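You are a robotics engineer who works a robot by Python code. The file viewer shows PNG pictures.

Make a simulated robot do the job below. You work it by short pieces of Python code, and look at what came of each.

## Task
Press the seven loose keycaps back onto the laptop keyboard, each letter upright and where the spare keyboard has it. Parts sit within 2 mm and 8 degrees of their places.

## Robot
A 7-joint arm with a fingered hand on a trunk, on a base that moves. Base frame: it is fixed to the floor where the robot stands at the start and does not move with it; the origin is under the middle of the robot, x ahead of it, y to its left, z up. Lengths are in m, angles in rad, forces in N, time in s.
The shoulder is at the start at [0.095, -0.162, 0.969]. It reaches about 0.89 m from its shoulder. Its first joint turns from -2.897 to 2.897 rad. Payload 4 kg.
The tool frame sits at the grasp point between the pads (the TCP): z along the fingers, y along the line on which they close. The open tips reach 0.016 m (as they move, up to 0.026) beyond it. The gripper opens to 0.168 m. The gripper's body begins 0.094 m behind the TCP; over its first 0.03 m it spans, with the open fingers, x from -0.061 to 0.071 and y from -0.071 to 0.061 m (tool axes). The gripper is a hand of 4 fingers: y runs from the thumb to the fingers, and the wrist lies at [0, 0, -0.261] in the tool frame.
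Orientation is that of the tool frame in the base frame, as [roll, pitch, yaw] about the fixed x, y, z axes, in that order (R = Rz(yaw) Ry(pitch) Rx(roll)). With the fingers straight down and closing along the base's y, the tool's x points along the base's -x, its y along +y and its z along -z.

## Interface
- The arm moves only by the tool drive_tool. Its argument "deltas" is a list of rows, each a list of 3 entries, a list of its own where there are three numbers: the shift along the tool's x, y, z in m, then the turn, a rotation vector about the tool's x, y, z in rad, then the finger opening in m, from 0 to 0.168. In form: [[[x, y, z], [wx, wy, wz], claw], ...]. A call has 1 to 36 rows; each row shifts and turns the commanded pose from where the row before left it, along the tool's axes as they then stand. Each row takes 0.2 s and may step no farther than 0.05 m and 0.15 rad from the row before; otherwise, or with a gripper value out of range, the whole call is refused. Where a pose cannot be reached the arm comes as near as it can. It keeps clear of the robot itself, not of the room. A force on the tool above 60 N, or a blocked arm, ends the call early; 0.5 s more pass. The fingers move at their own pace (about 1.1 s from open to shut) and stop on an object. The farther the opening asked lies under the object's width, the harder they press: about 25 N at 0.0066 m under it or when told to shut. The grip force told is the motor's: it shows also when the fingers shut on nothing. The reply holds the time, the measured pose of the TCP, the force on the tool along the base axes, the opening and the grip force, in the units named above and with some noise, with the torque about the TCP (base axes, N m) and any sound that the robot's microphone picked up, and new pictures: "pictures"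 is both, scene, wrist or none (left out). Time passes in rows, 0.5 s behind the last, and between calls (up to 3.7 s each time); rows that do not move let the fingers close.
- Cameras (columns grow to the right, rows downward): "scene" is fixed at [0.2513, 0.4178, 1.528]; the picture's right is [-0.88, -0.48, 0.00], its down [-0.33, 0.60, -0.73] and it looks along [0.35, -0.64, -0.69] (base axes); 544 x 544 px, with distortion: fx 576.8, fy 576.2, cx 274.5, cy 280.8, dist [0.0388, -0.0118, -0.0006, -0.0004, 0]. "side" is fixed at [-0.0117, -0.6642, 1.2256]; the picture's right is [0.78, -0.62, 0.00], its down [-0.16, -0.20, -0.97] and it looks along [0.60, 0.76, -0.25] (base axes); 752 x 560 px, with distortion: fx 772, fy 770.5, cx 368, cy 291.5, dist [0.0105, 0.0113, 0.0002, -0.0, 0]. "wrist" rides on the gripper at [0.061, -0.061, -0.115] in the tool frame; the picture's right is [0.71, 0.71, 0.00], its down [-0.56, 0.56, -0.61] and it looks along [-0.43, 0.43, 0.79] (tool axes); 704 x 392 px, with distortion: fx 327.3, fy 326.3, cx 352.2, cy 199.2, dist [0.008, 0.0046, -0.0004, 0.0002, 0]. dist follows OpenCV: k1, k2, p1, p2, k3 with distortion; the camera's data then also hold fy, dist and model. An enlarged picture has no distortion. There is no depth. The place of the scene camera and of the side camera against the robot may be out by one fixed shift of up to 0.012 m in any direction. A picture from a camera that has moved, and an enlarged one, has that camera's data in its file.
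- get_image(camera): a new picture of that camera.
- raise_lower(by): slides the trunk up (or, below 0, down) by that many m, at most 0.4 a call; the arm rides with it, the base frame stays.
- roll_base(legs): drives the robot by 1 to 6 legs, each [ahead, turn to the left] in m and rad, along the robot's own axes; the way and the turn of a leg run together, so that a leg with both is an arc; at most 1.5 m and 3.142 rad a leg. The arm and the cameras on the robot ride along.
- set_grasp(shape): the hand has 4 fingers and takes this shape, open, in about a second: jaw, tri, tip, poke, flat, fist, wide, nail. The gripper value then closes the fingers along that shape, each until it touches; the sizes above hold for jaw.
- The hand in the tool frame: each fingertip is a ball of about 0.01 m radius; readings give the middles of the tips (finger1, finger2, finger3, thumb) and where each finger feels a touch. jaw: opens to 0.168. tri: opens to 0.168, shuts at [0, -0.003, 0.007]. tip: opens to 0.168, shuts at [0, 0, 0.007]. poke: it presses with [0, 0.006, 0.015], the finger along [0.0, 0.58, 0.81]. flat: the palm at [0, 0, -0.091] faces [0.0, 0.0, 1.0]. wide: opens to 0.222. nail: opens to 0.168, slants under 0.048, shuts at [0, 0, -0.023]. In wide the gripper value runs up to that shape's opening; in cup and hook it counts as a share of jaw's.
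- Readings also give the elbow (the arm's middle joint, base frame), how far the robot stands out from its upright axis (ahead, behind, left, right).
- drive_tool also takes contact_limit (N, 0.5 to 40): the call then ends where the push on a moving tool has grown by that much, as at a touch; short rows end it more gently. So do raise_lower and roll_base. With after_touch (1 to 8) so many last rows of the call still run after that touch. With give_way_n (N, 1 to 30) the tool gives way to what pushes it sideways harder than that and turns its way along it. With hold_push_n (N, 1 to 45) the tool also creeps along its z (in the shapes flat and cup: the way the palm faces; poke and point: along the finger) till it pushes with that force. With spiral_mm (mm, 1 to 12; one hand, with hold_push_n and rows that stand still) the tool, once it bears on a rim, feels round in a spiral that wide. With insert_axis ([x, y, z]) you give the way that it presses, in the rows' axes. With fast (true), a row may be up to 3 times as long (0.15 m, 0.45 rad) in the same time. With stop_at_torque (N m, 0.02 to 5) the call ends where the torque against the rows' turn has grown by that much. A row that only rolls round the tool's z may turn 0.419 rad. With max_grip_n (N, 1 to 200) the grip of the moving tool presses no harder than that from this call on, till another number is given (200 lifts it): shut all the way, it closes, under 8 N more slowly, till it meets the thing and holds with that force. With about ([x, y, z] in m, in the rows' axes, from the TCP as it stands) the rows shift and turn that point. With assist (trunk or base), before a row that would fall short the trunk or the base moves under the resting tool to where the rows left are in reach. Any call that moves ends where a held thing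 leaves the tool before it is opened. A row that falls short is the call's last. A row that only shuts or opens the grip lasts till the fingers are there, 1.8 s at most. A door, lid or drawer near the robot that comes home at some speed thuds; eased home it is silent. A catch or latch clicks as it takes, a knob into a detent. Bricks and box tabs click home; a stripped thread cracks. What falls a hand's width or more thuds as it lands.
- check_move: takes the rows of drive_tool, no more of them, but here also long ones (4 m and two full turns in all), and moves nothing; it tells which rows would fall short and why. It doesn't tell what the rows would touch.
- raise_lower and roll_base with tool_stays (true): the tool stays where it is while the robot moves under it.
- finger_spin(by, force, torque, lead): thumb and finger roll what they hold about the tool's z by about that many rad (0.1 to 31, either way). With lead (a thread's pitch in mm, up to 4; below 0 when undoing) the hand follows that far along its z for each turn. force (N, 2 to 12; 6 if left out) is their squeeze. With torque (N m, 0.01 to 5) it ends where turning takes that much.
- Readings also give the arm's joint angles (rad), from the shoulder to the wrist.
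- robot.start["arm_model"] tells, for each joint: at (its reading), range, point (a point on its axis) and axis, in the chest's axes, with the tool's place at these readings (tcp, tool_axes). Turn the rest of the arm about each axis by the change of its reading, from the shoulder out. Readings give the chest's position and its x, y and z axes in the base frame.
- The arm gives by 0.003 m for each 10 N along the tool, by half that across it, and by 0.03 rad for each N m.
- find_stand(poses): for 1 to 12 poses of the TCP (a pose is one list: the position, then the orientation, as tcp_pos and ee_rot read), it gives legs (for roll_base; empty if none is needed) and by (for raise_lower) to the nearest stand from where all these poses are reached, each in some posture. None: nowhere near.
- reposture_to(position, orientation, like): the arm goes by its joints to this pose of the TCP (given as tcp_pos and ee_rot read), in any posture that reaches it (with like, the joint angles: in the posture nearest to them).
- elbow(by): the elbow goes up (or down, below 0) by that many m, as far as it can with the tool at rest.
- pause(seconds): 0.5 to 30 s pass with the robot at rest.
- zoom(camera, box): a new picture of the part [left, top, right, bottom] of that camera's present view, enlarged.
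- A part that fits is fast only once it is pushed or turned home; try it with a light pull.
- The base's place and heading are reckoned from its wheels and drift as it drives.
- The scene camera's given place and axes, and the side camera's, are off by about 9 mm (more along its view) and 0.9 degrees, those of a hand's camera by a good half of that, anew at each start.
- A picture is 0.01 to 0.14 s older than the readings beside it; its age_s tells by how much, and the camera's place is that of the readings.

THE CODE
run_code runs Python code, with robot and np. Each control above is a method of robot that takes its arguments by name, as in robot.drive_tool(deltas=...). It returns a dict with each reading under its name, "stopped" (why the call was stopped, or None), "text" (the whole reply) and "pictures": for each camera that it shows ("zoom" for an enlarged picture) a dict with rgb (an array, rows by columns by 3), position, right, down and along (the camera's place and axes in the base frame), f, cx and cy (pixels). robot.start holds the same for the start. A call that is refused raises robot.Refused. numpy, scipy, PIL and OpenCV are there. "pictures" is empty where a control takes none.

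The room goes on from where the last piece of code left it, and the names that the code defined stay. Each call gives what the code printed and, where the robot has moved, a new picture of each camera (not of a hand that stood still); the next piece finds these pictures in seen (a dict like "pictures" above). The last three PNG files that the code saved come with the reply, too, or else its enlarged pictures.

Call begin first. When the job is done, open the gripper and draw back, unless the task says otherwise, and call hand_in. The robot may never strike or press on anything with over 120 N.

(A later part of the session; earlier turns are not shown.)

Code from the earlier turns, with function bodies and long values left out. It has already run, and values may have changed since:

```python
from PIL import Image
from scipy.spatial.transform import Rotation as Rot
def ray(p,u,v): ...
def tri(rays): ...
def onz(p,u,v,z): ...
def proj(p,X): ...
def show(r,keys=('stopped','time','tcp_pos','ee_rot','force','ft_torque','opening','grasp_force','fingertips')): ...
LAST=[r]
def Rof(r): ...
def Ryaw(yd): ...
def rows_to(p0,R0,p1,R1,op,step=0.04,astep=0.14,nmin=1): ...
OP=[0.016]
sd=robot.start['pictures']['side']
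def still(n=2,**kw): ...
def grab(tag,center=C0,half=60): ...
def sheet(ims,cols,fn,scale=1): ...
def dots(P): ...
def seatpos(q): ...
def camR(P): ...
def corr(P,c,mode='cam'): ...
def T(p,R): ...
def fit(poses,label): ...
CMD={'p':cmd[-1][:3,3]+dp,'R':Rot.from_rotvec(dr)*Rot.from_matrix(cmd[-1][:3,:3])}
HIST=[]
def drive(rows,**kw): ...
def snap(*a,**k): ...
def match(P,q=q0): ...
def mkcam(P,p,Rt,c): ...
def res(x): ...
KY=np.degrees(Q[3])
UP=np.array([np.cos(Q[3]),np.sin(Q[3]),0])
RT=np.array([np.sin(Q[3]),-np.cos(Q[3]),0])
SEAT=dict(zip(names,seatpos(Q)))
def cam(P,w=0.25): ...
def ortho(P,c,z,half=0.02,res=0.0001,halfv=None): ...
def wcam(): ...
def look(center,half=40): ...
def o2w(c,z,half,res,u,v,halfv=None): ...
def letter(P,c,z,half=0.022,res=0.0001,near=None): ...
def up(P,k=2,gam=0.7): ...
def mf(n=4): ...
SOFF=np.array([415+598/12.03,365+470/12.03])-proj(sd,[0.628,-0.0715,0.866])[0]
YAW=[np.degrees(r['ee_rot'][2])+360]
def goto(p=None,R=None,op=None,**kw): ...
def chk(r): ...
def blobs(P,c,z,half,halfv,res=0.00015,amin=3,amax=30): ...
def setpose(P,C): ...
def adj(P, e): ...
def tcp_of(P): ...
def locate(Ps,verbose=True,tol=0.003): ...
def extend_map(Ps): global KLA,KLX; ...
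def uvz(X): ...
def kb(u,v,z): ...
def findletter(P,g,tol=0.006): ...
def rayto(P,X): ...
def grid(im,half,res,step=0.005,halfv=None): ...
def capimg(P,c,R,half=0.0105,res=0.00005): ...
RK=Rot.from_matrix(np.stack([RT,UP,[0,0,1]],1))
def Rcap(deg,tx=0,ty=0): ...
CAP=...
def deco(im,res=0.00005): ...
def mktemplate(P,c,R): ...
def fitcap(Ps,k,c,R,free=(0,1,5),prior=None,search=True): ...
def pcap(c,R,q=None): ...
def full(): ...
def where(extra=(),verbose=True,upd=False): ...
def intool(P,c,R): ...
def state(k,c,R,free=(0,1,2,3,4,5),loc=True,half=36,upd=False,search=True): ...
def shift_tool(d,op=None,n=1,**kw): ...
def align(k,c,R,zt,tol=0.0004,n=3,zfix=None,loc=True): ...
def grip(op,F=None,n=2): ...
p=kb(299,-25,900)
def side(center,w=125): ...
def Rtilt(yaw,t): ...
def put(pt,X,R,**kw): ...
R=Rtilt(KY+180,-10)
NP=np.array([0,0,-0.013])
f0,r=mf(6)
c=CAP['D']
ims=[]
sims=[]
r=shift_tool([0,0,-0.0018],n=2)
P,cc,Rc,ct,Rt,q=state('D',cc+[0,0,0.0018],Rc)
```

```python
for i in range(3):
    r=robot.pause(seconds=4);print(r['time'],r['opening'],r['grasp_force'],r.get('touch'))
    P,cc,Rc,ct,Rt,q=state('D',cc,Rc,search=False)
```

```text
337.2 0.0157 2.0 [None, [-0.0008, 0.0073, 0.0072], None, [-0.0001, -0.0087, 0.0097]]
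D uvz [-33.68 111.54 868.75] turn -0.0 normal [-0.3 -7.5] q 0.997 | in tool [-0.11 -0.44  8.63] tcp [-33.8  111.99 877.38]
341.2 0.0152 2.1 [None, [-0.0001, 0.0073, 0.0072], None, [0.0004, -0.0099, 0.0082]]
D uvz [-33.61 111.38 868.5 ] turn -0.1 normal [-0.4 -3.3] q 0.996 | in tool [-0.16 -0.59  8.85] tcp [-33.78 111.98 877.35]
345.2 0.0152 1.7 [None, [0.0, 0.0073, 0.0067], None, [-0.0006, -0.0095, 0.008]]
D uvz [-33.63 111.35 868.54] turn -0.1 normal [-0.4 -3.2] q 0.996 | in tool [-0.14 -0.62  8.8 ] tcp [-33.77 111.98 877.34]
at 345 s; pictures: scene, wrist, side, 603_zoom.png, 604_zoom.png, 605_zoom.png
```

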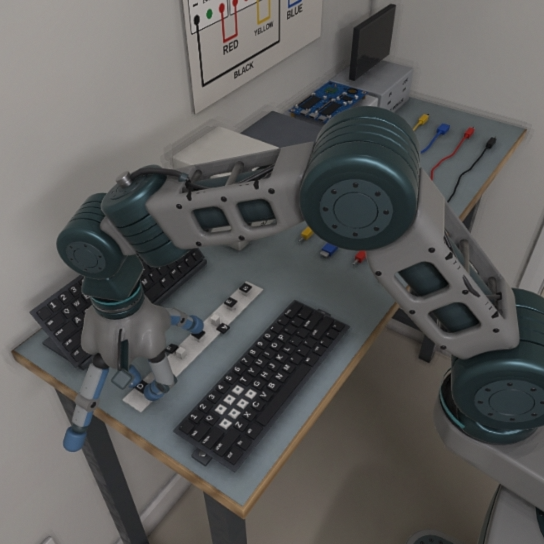

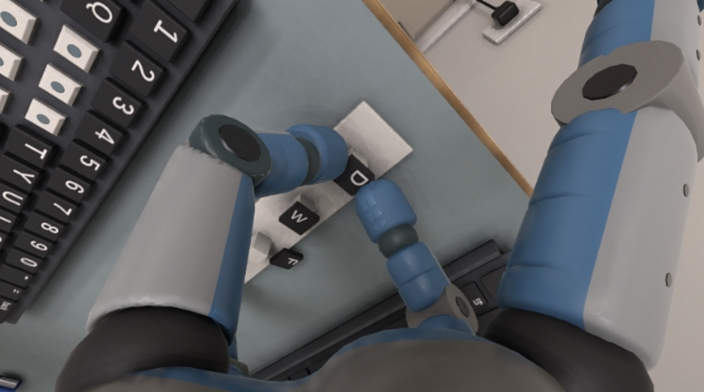

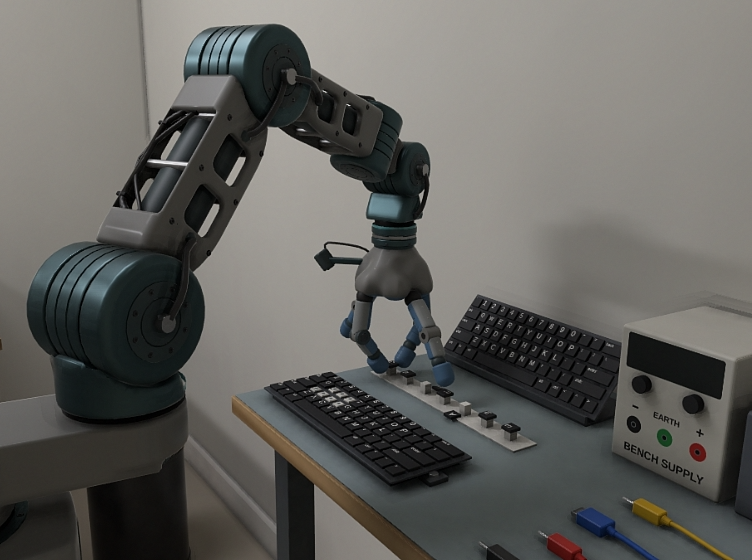

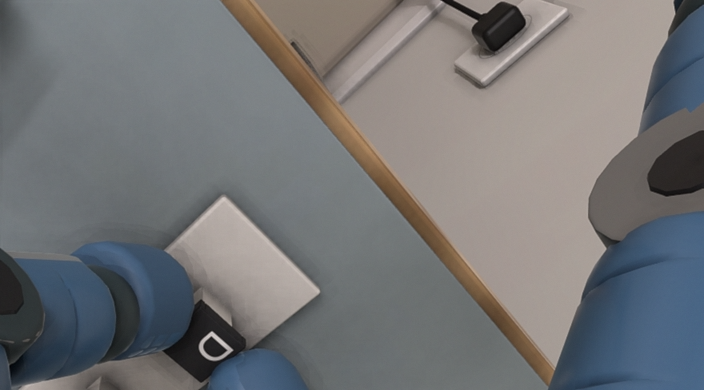

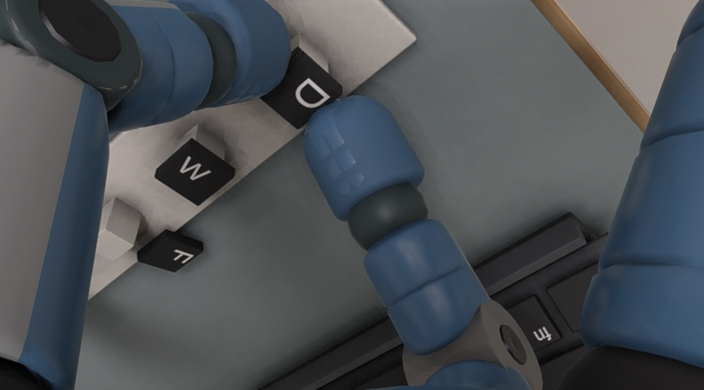

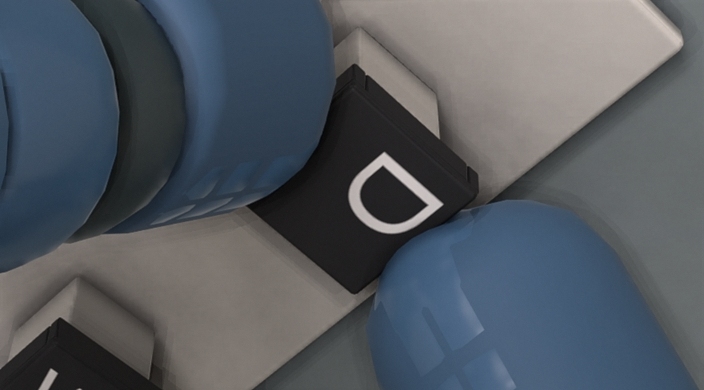

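```python
r=shift_tool([0,0,-0.0015],n=2);still(2)
P,cc,Rc,ct,Rt,q=state('D',cc+[0,0,0.0015],Rc)
for i in range(3):
    r=robot.pause(seconds=3);print(r['time'],r['opening'],r['grasp_force'],r.get('touch'))
    P,cc,Rc,ct,Rt,q=state('D',cc,Rc,search=False)
Image.fromarray(up(side(c,63))).save('b.png')
```

```text
D uvz [-33.6  111.   870.03] turn -0.1 normal [-0.3 -3.2] q 0.996 | in tool [-0.1  -0.67  8.72] tcp [-33.7  111.67 878.75]
349.4 0.0152 2.0 [None, [-0.0001, 0.007, 0.0066], None, [0.0001, -0.0088, 0.0083]]
D uvz [-33.57 111.02 869.98] turn -0.1 normal [-0.3 -3.2] q 0.996 | in tool [-0.13 -0.64  8.78] tcp [-33.71 111.67 878.75]
352.4 0.0152 1.6 [None, [-0.0003, 0.0076, 0.0078], None, [-0.0001, -0.0094, 0.0082]]
D uvz [-33.58 111.01 870.  ] turn -0.1 normal [-0.3 -3.2] q 0.996 | in tool [-0.11 -0.66  8.74] tcp [-33.7  111.67 878.75]
355.4 0.0152 1.9 [None, [0.0008, 0.0081, 0.0072], None, [-0.0005, -0.0087, 0.0072]]
D uvz [-33.56 111.03 869.93] turn -0.1 normal [-0.4 -3.2] q 0.996 | in tool [-0.14 -0.63  8.8 ] tcp [-33.7  111.66 878.74]
at 355 s; pictures: scene, wrist, side, b.png
```

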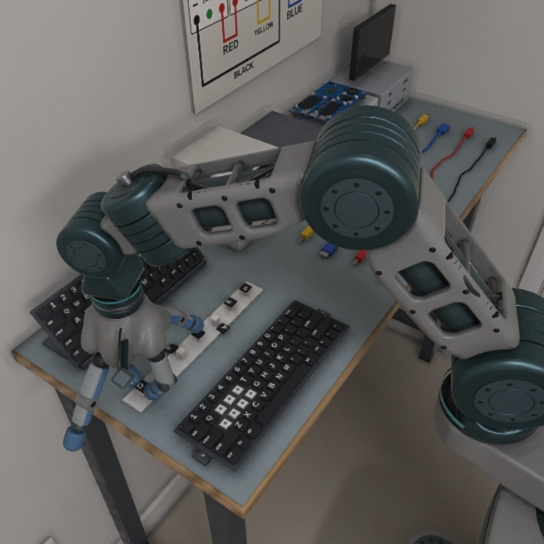

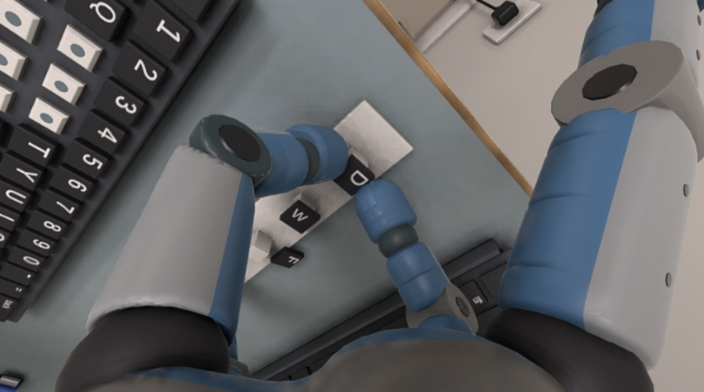

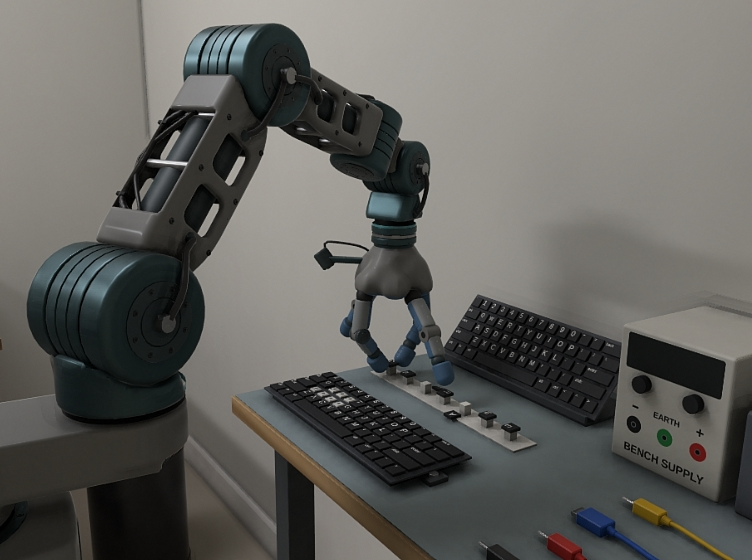

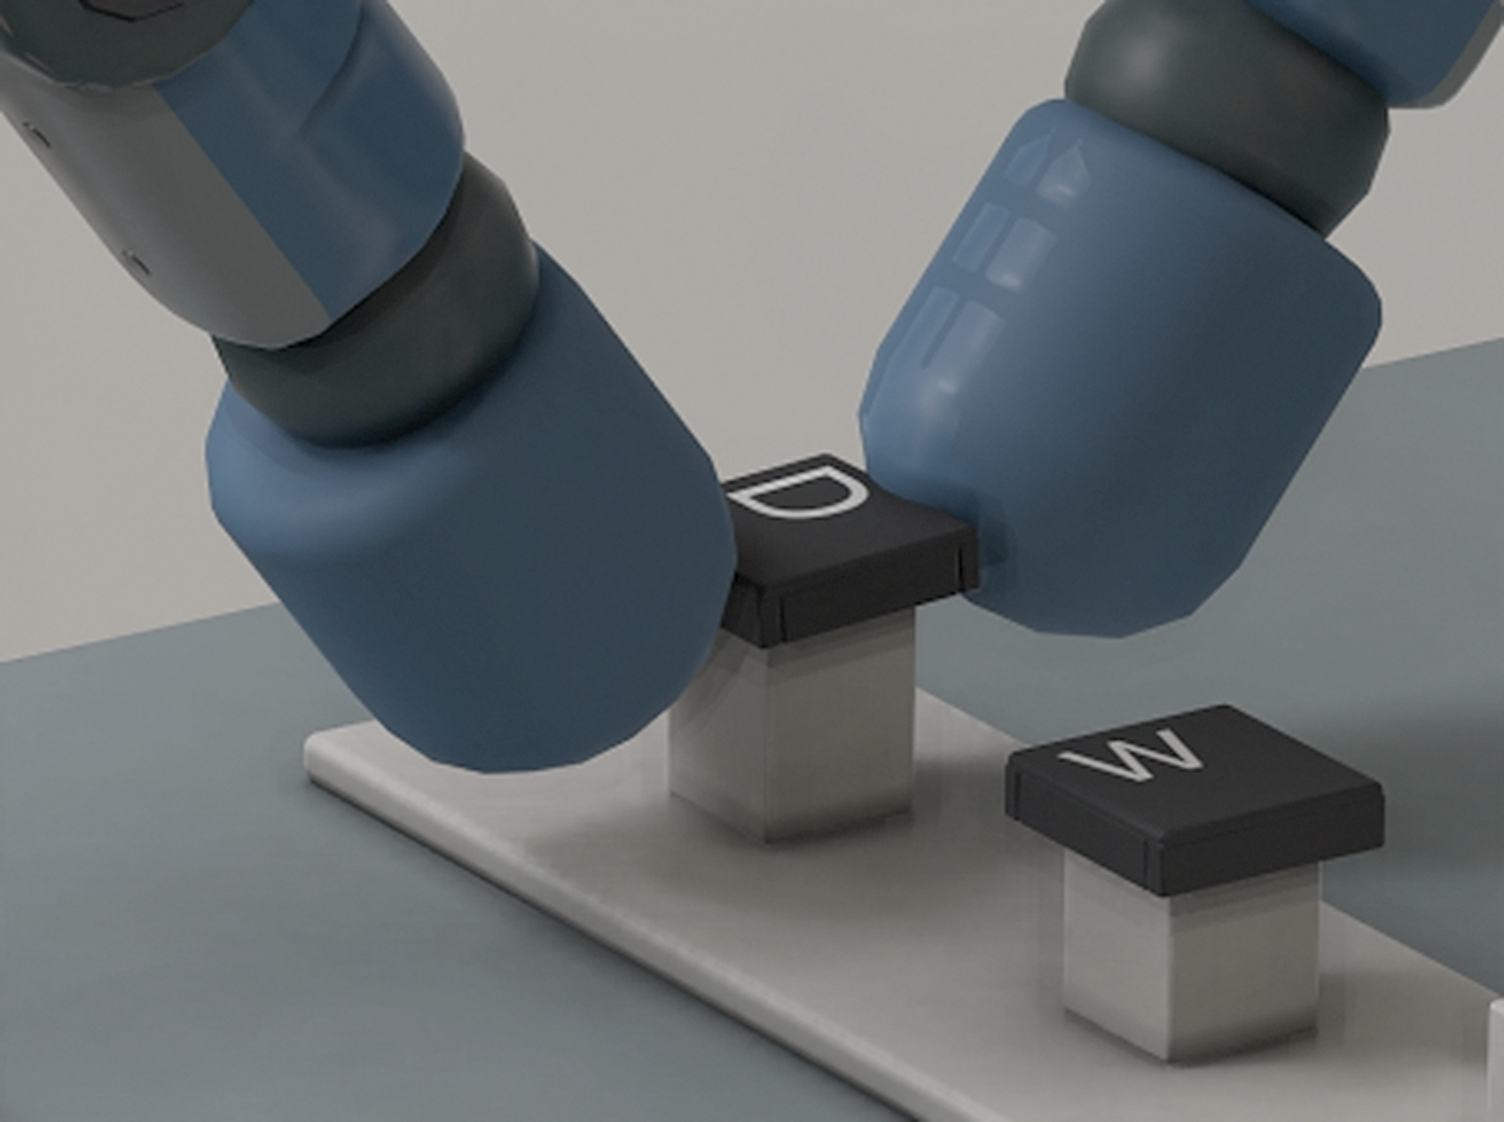

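```python
def held(k,ct,Rt,**kw):
    return state(k,CMD['p']+CMD['R'].apply(ct),CMD['R']*Rt,upd=True,**kw)
def turnof(R):
    x=(RK.inv()*R).apply([1,0,0]);return np.degrees(np.arctan2(x[1],x[0]))
def centre(k,ct,Rt,ztcp,n=4,tol=0.0004,target=None,turn=0):
    tg=SEAT[k] if target is None else target
    for i in range(n):
        P,cc,Rc,ct,Rt,q=held(k,ct,Rt)
        assert q>0.9,q
        d=np.r_[tg[:2]-cc[:2],ztcp-CMD['p'][2]];a=(turn-turnof(Rc)+180)%360-180
        print('   error u,v,z',np.array([d@RT,d@UP,d[2]]).round(5)*1e3,'turn',round(a,1))
        if np.abs(d[:2]).max()<tol and abs(d[2])<0.0004 and abs(a)<1.2 or i==n-1:break
        Rn_=CMD['R']
        if abs(a)>0.8: Rn_=Rot.from_euler('z',a,degrees=True)*CMD['R'];YAW[0]+=a
        goto(CMD['p']+d+CMD['R'].apply(ct)-Rn_.apply(ct),Rn_,step=0.003);still(2)
    return P,cc,Rc,ct,Rt
goto([CMD['p'][0],CMD['p'][1],0.897],step=0.004)
goto([SEAT['D'][0],SEAT['D'][1],0.897],step=0.01)
goto([SEAT['D'][0],SEAT['D'][1],0.888],step=0.004);r=still(2);print(r['opening'],r['grasp_force'])
P,cc,Rc,ct,Rt=centre('D',ct,Rt,0.8865,n=3)
P,cc,Rc,ct,Rt=centre('D',ct,Rt,0.8843,n=4)
f,r=mf(4);print(f,r.get('touch'))
Image.fromarray(up(side(SEAT['D'],80))).save('b.png');Image.fromarray(up(P)).save('a.png')
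```

```text
0.0153 1.8
D uvz [ 23.92 -19.9  879.08] turn -0.1 normal [-0.3 -4.6] q 0.997 | in tool [-0.1  -0.71  9.  ] tcp [ 23.82 -19.17 888.07]
   error u,v,z [-0.14  0.88 -1.57] turn 0.1
D uvz [ 24.14 -18.47 878.02] turn -0.1 normal [-0.3 -4.7] q 0.997 | in tool [-0.09 -0.72  8.98] tcp [ 24.05 -17.73 887.  ]
   error u,v,z [-0.37 -0.55 -0.5 ] turn 0.1
D uvz [ 23.26 -18.98 876.9 ] turn -0.1 normal [-0.3 -4.7] q 0.997 | in tool [-0.12 -0.69  9.04] tcp [ 23.14 -18.26 885.94]
   error u,v,z [ 0.51 -0.04  0.56] turn 0.1
D uvz [ 23.25 -19.   876.95] turn -0.1 normal [-0.3 -4.6] q 0.997 | in tool [-0.11 -0.7   9.03] tcp [ 23.14 -18.27 885.97]
   error u,v,z [ 0.53 -0.02 -1.67] turn 0.1
D uvz [ 23.8  -19.79 875.87] turn -0.1 normal [-0.3 -4.7] q 0.997 | in tool [-0.09 -0.73  8.98] tcp [ 23.71 -19.03 884.85]
   error u,v,z [-0.02  0.77 -0.55] turn 0.1
D uvz [ 24.37 -19.35 875.55] turn -0.2 normal [-0.3 -4.1] q 0.997 | in tool [-0.09 -0.64  8.96] tcp [ 24.28 -18.67 884.51]
   error u,v,z [-0.59  0.33 -0.21] turn 0.2
D uvz [ 24.32 -19.19 875.46] turn -0.2 normal [-0.4 -4.1] q 0.997 | in tool [-0.11 -0.68  8.99] tcp [ 24.2  -18.46 884.44]
   error u,v,z [-0.54  0.18 -0.14] turn 0.2
[-1.17 -0.53  3.43] [None, [0.0003, 0.0071, 0.0077], None, [0.0009, -0.0159, 0.0147]]
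at 367 s; pictures: scene, wrist, side, b.png, a.png
```

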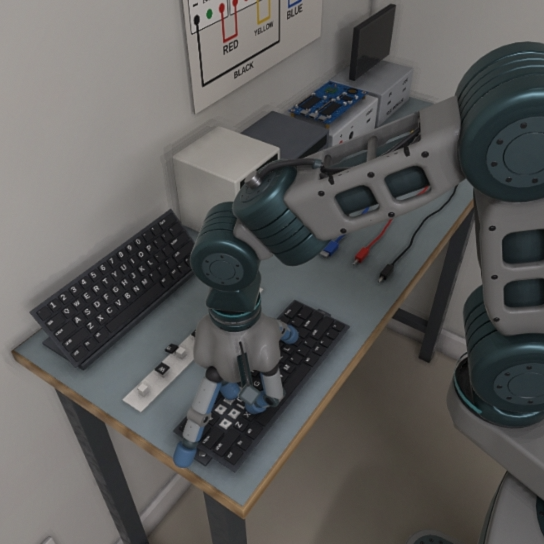

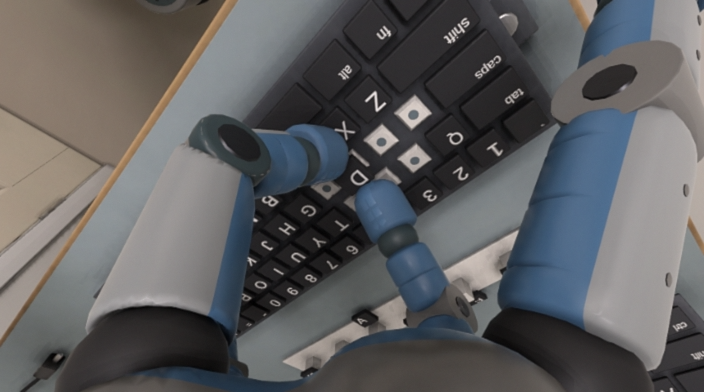

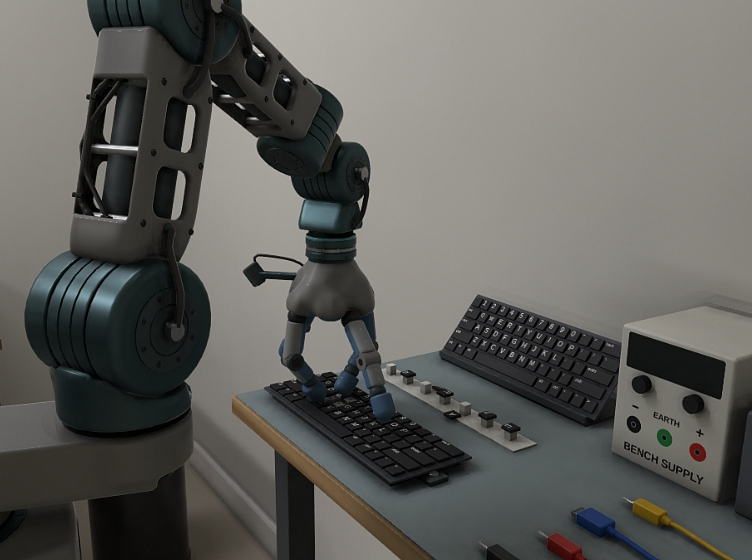

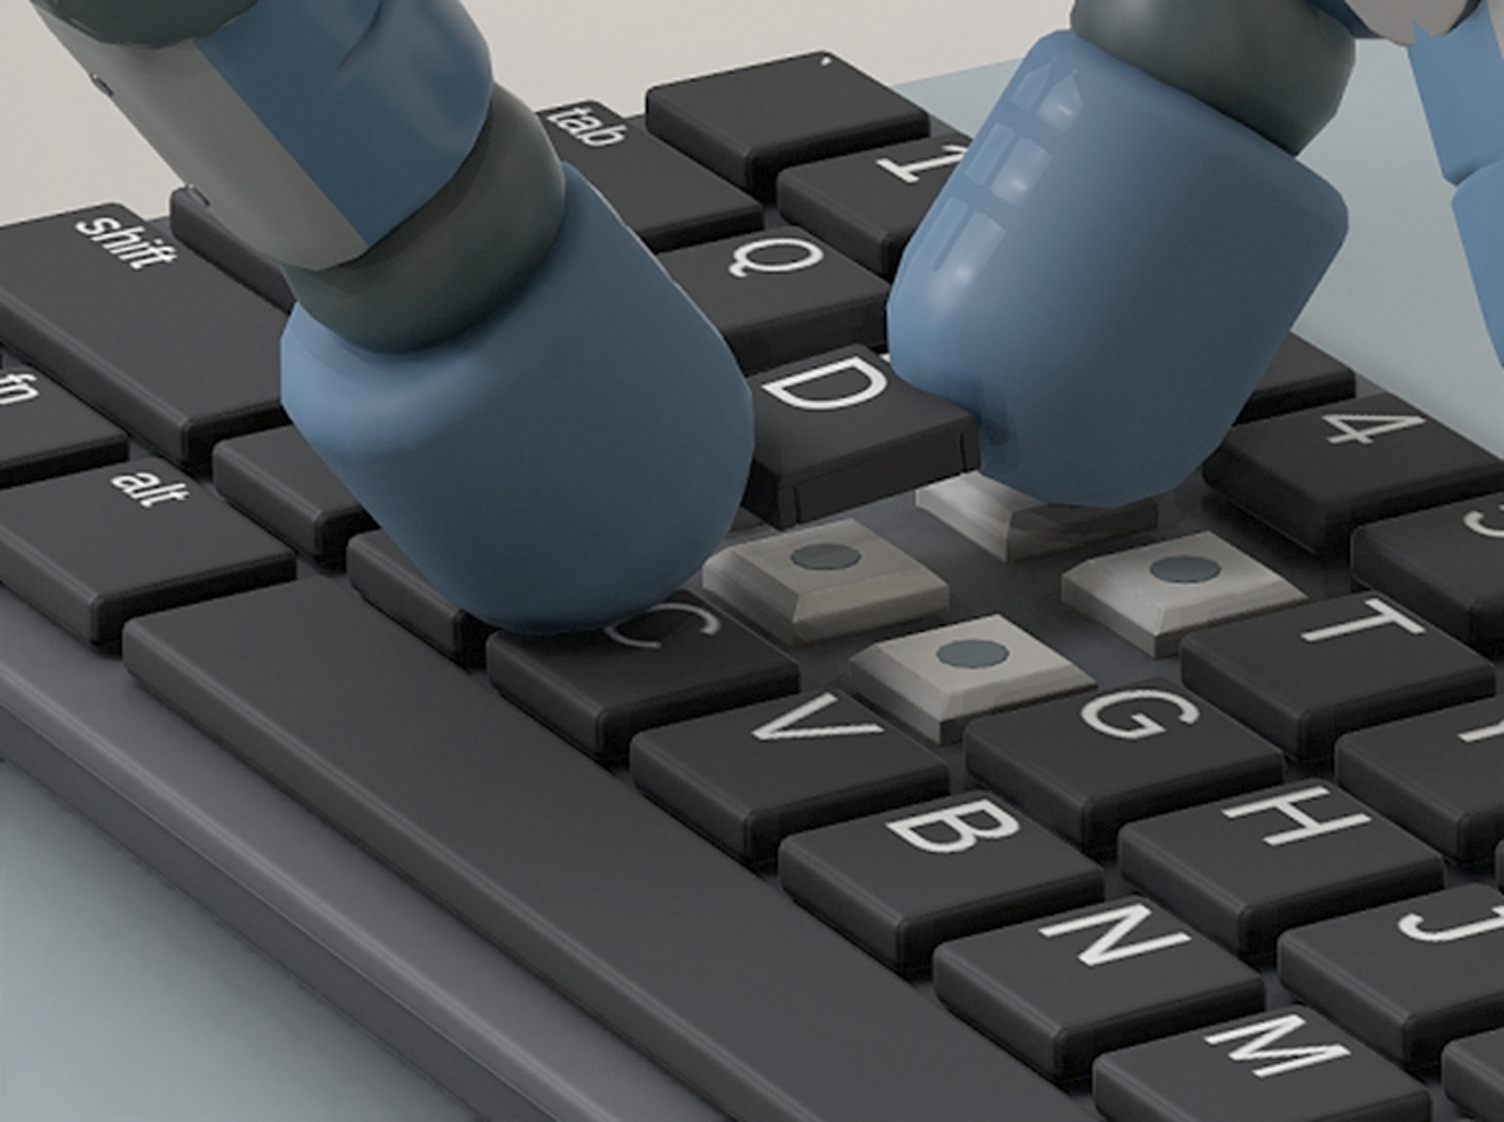

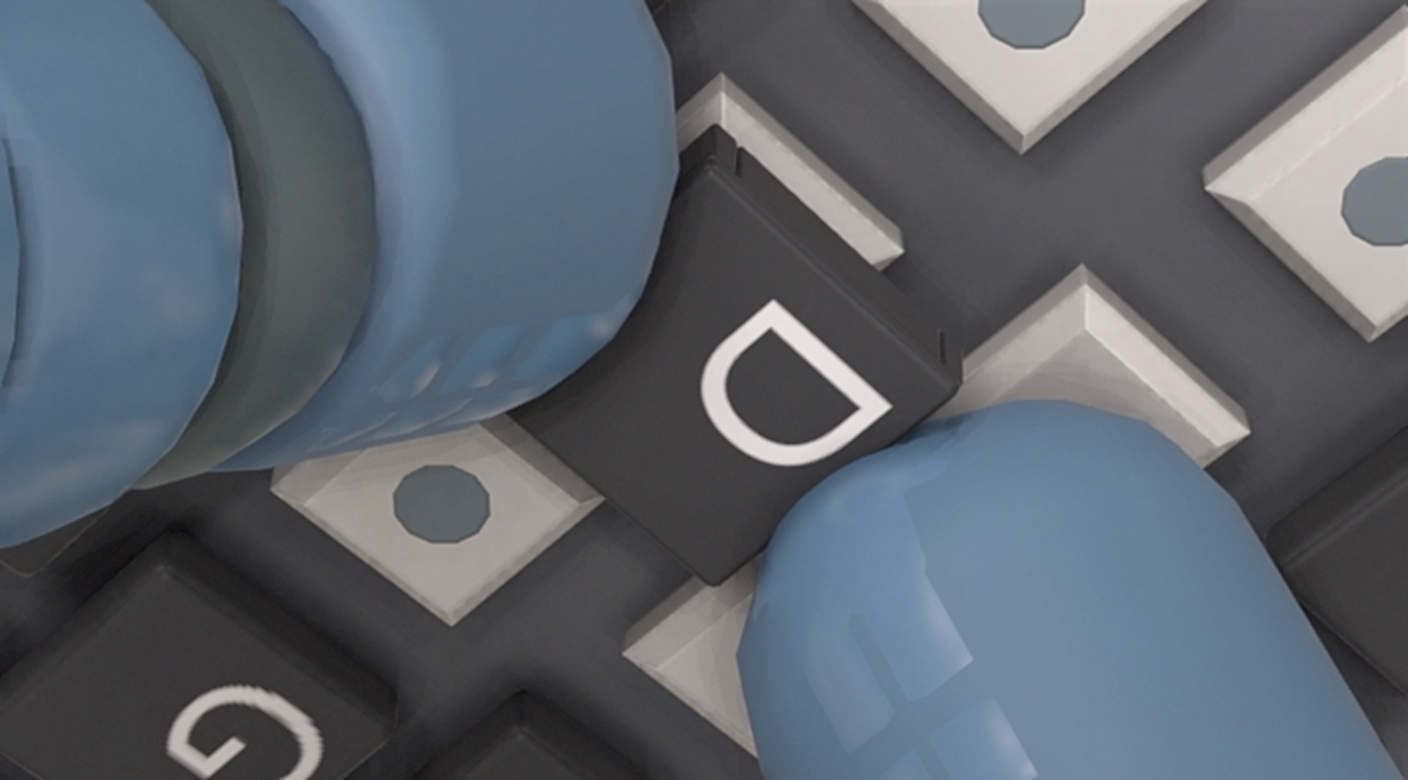

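```python
shift_tool([0,0,-0.002],n=2);f,r=mf(4);print(f,r.get('touch'))
ZREL=0.8856
P,cc,Rc,ct,Rt=centre('D',ct,Rt,ZREL,n=3,tol=0.0005)
f,r=mf(4);print(f,r.get('touch'))
r=drive([[[0,0,0],[0,0,0],0.022]]*3);print(r['text'][-400:] if 'sound' in r['text'] or 'click' in r['text'] else '');still(2)
sp=SEAT['D'].copy();sp[2]=0.868
P,cc,Rc,ct,Rt,q=state('D',sp,Rcap(0))
Image.fromarray(up(side(SEAT['D'],80))).save('b.png');Image.fromarray(up(P)).save('a.png')
```

```text
[ 0.05  0.21 -0.1 ] [None, [-0.0002, 0.0072, 0.0068], None, [0.0006, -0.0089, 0.0094]]
D uvz [ 23.56 -18.04 876.49] turn -0.1 normal [-0.3 -4.6] q 0.997 | in tool [-0.1  -0.74  9.01] tcp [ 23.45 -17.27 885.5 ]
   error u,v,z [ 0.22 -0.98  0.1 ] turn 0.1
D uvz [ 24.12 -18.84 876.46] turn -0.1 normal [-0.3 -4.7] q 0.997 | in tool [-0.1  -0.75  9.02] tcp [ 24.02 -18.07 885.47]
   error u,v,z [-0.34 -0.18  0.13] turn 0.1
[-0.07 -0.19 -0.04] [None, [-0.0007, 0.0072, 0.007], None, [0.0001, -0.009, 0.0081]]

D uvz [ 24.14 -22.   867.7 ] turn 1.4 normal [  0.4 -11.8] q 0.987 | in tool [-0.14 -3.88 17.73] tcp [ 23.99 -18.07 885.42]
at 372 s; pictures: scene, wrist, side, b.png, a.png
```

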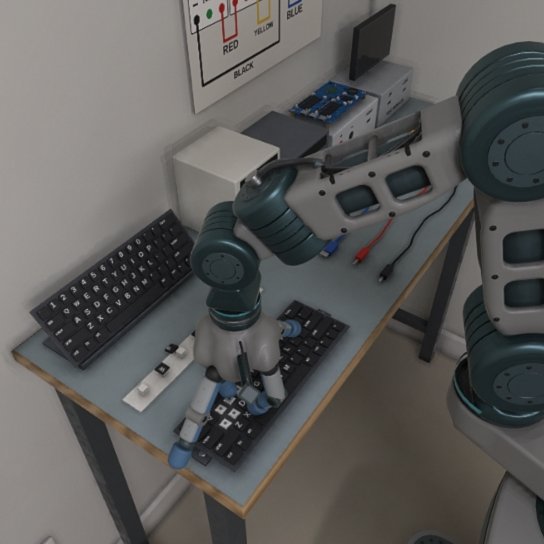

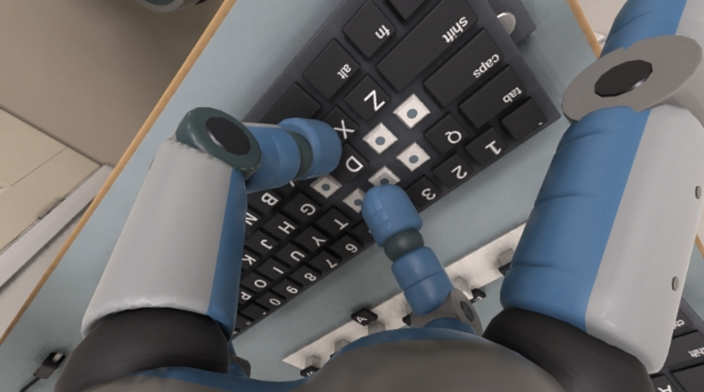

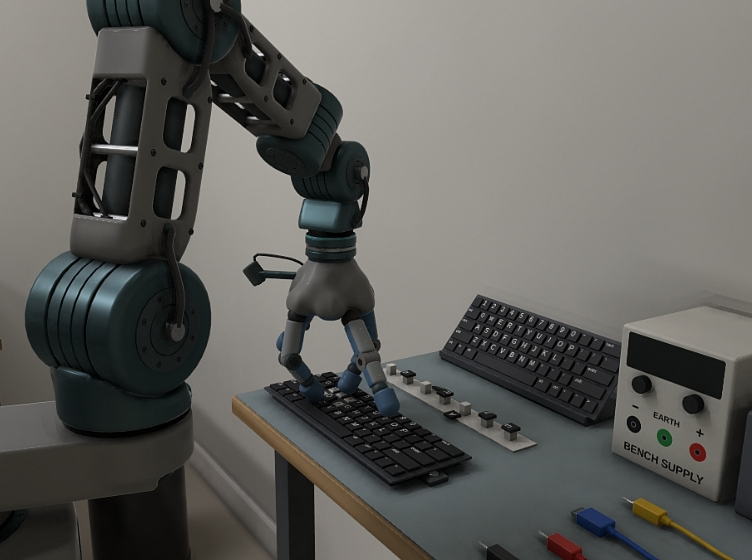

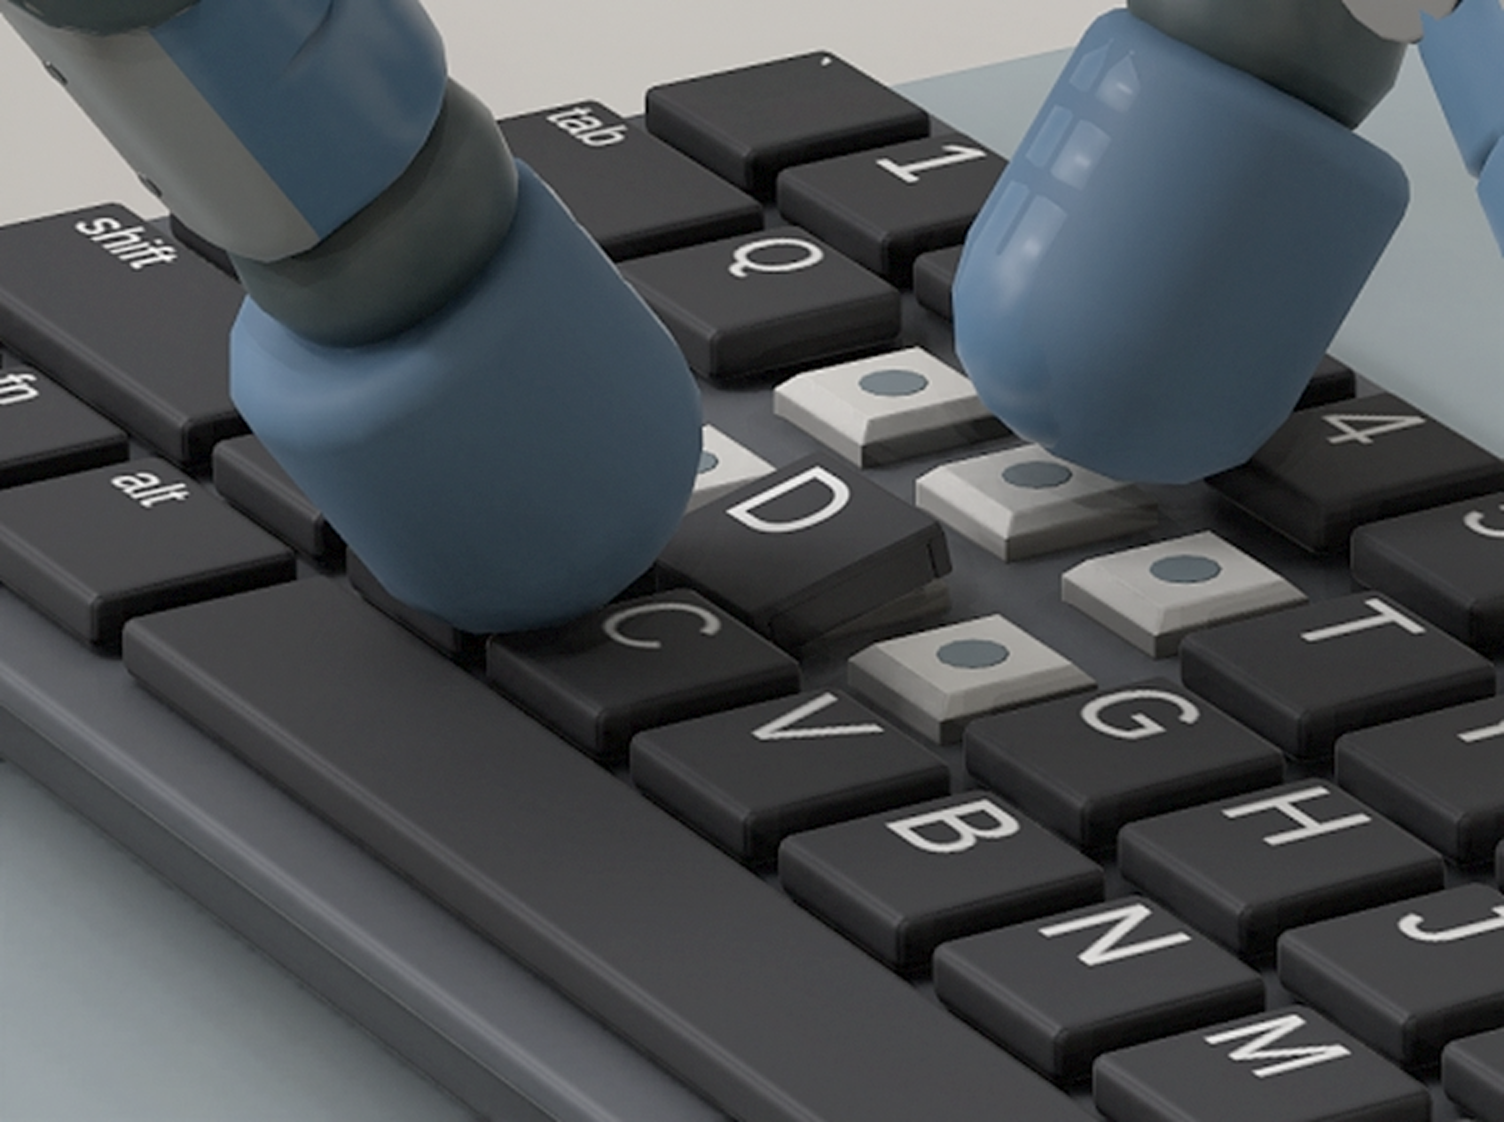

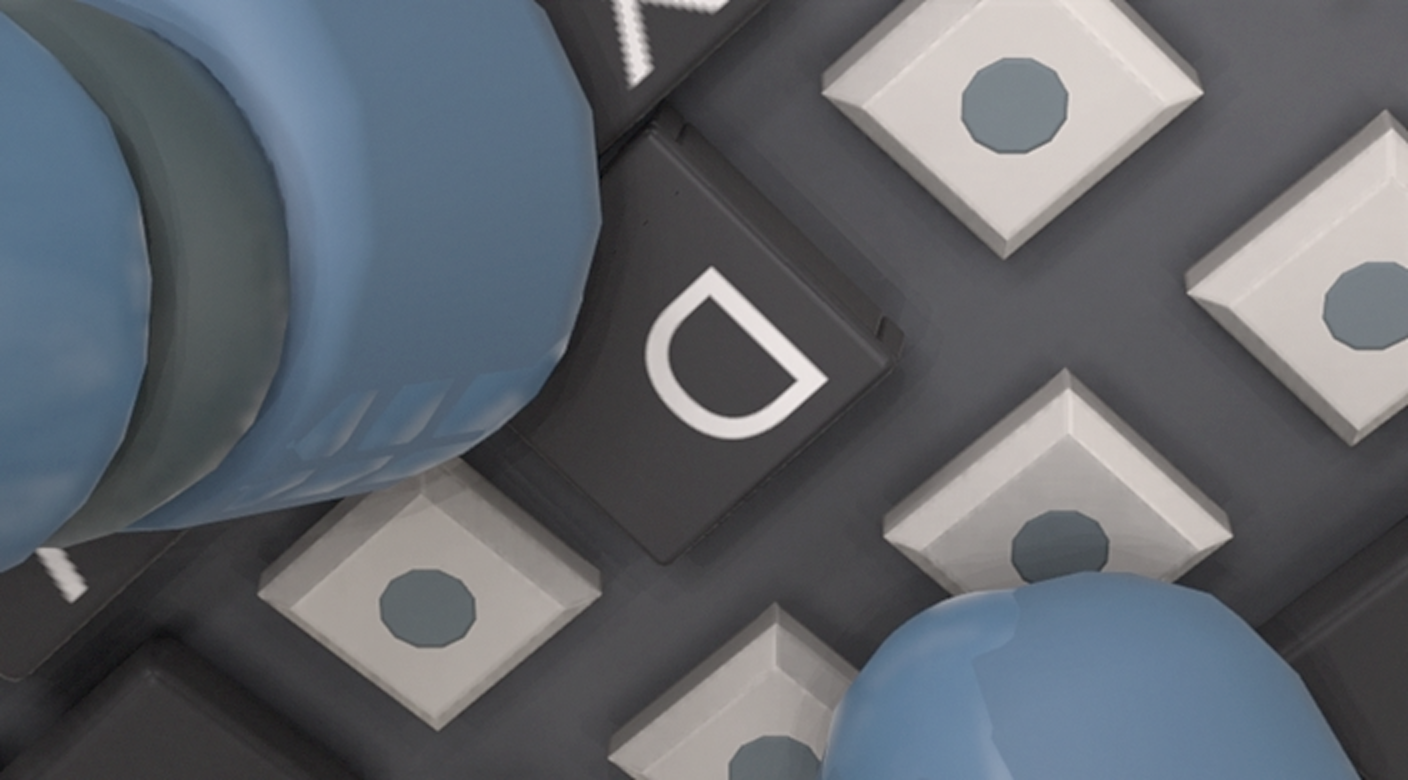

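```python
goto(CMD['p']+[0,0,0.01],step=0.004);goto(CMD['p']+[0,0,0.06],step=0.02)
r=robot.set_grasp(shape='poke');LAST[0]=r;print(r['text'])
r=robot.pause(seconds=1);print(r['fingertips'],r['opening'])
Image.fromarray(up(side(CMD['p']+[0,0,0.04],220))).save('b.png')
```

```text
time: 375.8
tcp_pos: [0.5097, 0.0428, 0.955]
ee_rot: [3.141, 0.002, 1.463]
force: [0.4, 0.5, 0.2]
ft_torque: [-0.01, -0.04, 0.02]
opening: 0.0
grasp_force: 0.0
shape: poke
fingertips: [[0.0208, 0.0001, -0.0245], [0.0006, 0.0192, -0.0221], [-0.0195, 0.0001, -0.0233], [-0.0005, 0.0021, 0.0059]]
joint angles: [0.361, -0.696, 0.01, 2.014, 0.003, 1.119, 0.442]
elbow: [0.2493, -0.0459, 1.3114]
trunk travel left (down, up): [-0.532, 0.058]
robot x, y, heading: [0.0009, 0.001, -0.003]
stands out: [0.599, 0.255, 0.267, 0.267]
chest position: [-0.0006, -0.0008, 1.0478]
chest axes: [[1.0, 0.0, 0.0], [0.0, 1.0, 0.0], [0.0, 0.0, 1.0]]
[[0.0215, -0.0011, -0.0259], [-0.0003, 0.0211, -0.0262], [-0.0203, 0.0005, -0.0259], [-0.0003, 0.0004, 0.007]] 0.0
at 377 s; pictures: scene, wrist, side, b.png
```

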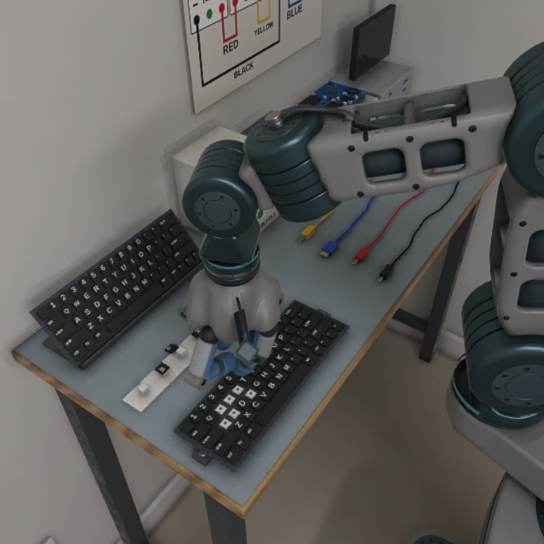

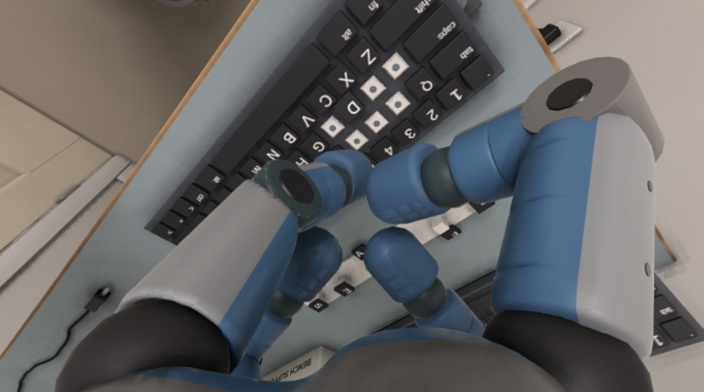

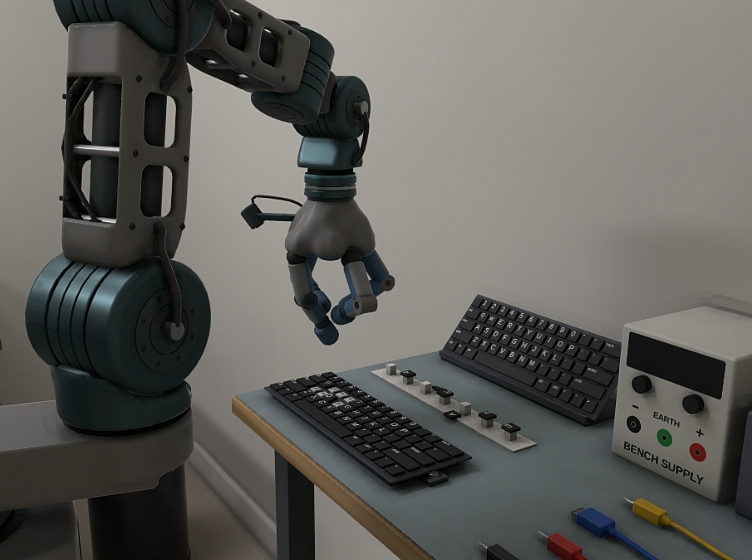

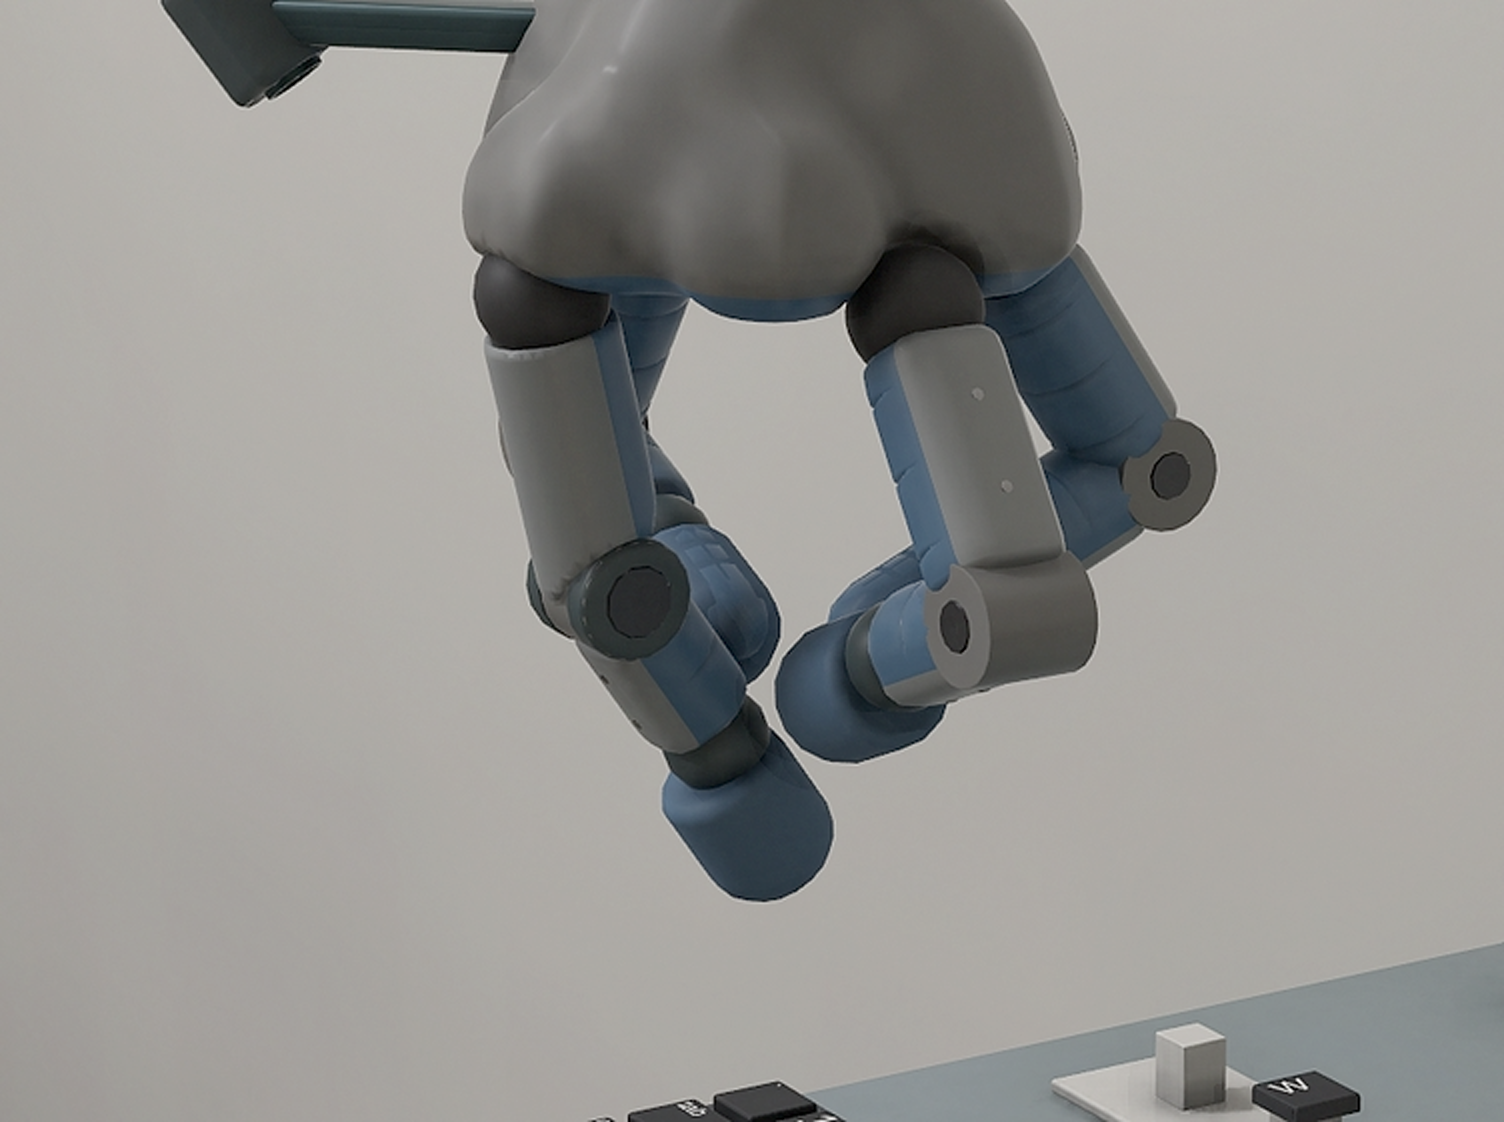

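```python
OP[0]=0.0
PK=np.array([0,0.0008,0.0176])
def poke_at(u,v,z,R=None,**kw): return put(PK,kb(u,v,z),CMD['R'] if R is None else R,**kw)
def sync(verbose=True):
    still(2);Ps,t=where(verbose=verbose,upd=True);return t
def snd(r): return [l for l in r['text'].split('\n') if any(w in l.lower() for w in('sound','click','heard','thud','crack'))]
goto(R=KY+90)
poke_at(24,-21.5,880,step=0.015);sync();poke_at(24,-21.5,871,step=0.004);sync();poke_at(24,-21.5,870);t=sync()
print('nail at',uvz(t[0]+t[1].apply(PK)))
f0,r=mf(8);sims=[side(SEAT['D'],63)['rgb']]
for z in np.arange(869,865.9,-0.7):
    r1=poke_at(24,-21.5,z);f,r=mf(5);print(round(z,1),(f-f0).round(2),r.get('touch'),snd(r1),snd(r))
    if (f-f0)[2]>0.8:break
sims.append(side(SEAT['D'],63)['rgb'])
for v in (-20.5,-19.5,-18.5,-17.5):
    r1=poke_at(24,v,z);f,r=mf(5);d=f-f0;print(v,np.array([d@RT,d@UP,d[2]]).round(2),r.get('touch'),snd(r1),snd(r))
    sims.append(side(SEAT['D'],63)['rgb'])
sheet(sims,3,'b.png',0.7)
```

```text
locate n 12 med 0.3 true-cmd [-0.9   0.57 -0.02] [1.7 2.3 3.4] sig [0.08 0.06 0.09]
locate n 10 med 0.46 true-cmd [ 0.12  0.15 -0.17] [0.8 4.  3.3] sig [0.06 0.05 0.09]
locate n 9 med 0.32 true-cmd [ 0.2   0.16 -0.36] [-0.2  5.2  3.2] sig [0.06 0.05 0.08]
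nail at [ 23.8321 -21.4045 869.6362]
869.0 [ 0.01 -0.25  0.29] None [] []
868.3 [ 0.05 -0.43  0.69] None [] []
867.6 [-0.03  0.1   0.48] None [] []
866.9 [-0.47 -0.3   1.86] [None, None, None, [0.003, 0.0001, 0.0177]] [] []
-20.5 [ 0.16 -0.6   3.41] None [] []
-19.5 [0.17 0.08 1.58] [None, None, None, [0.0002, 0.0, 0.0182]] ['heard: snap'] []
-18.5 [ 0.44 -0.25  0.71] [None, None, None, [0.0007, -0.0006, 0.0184]] [] []
-17.5 [-0.01 -0.33  0.64] None [] []
at 397 s; pictures: scene, wrist, side, b.png
```

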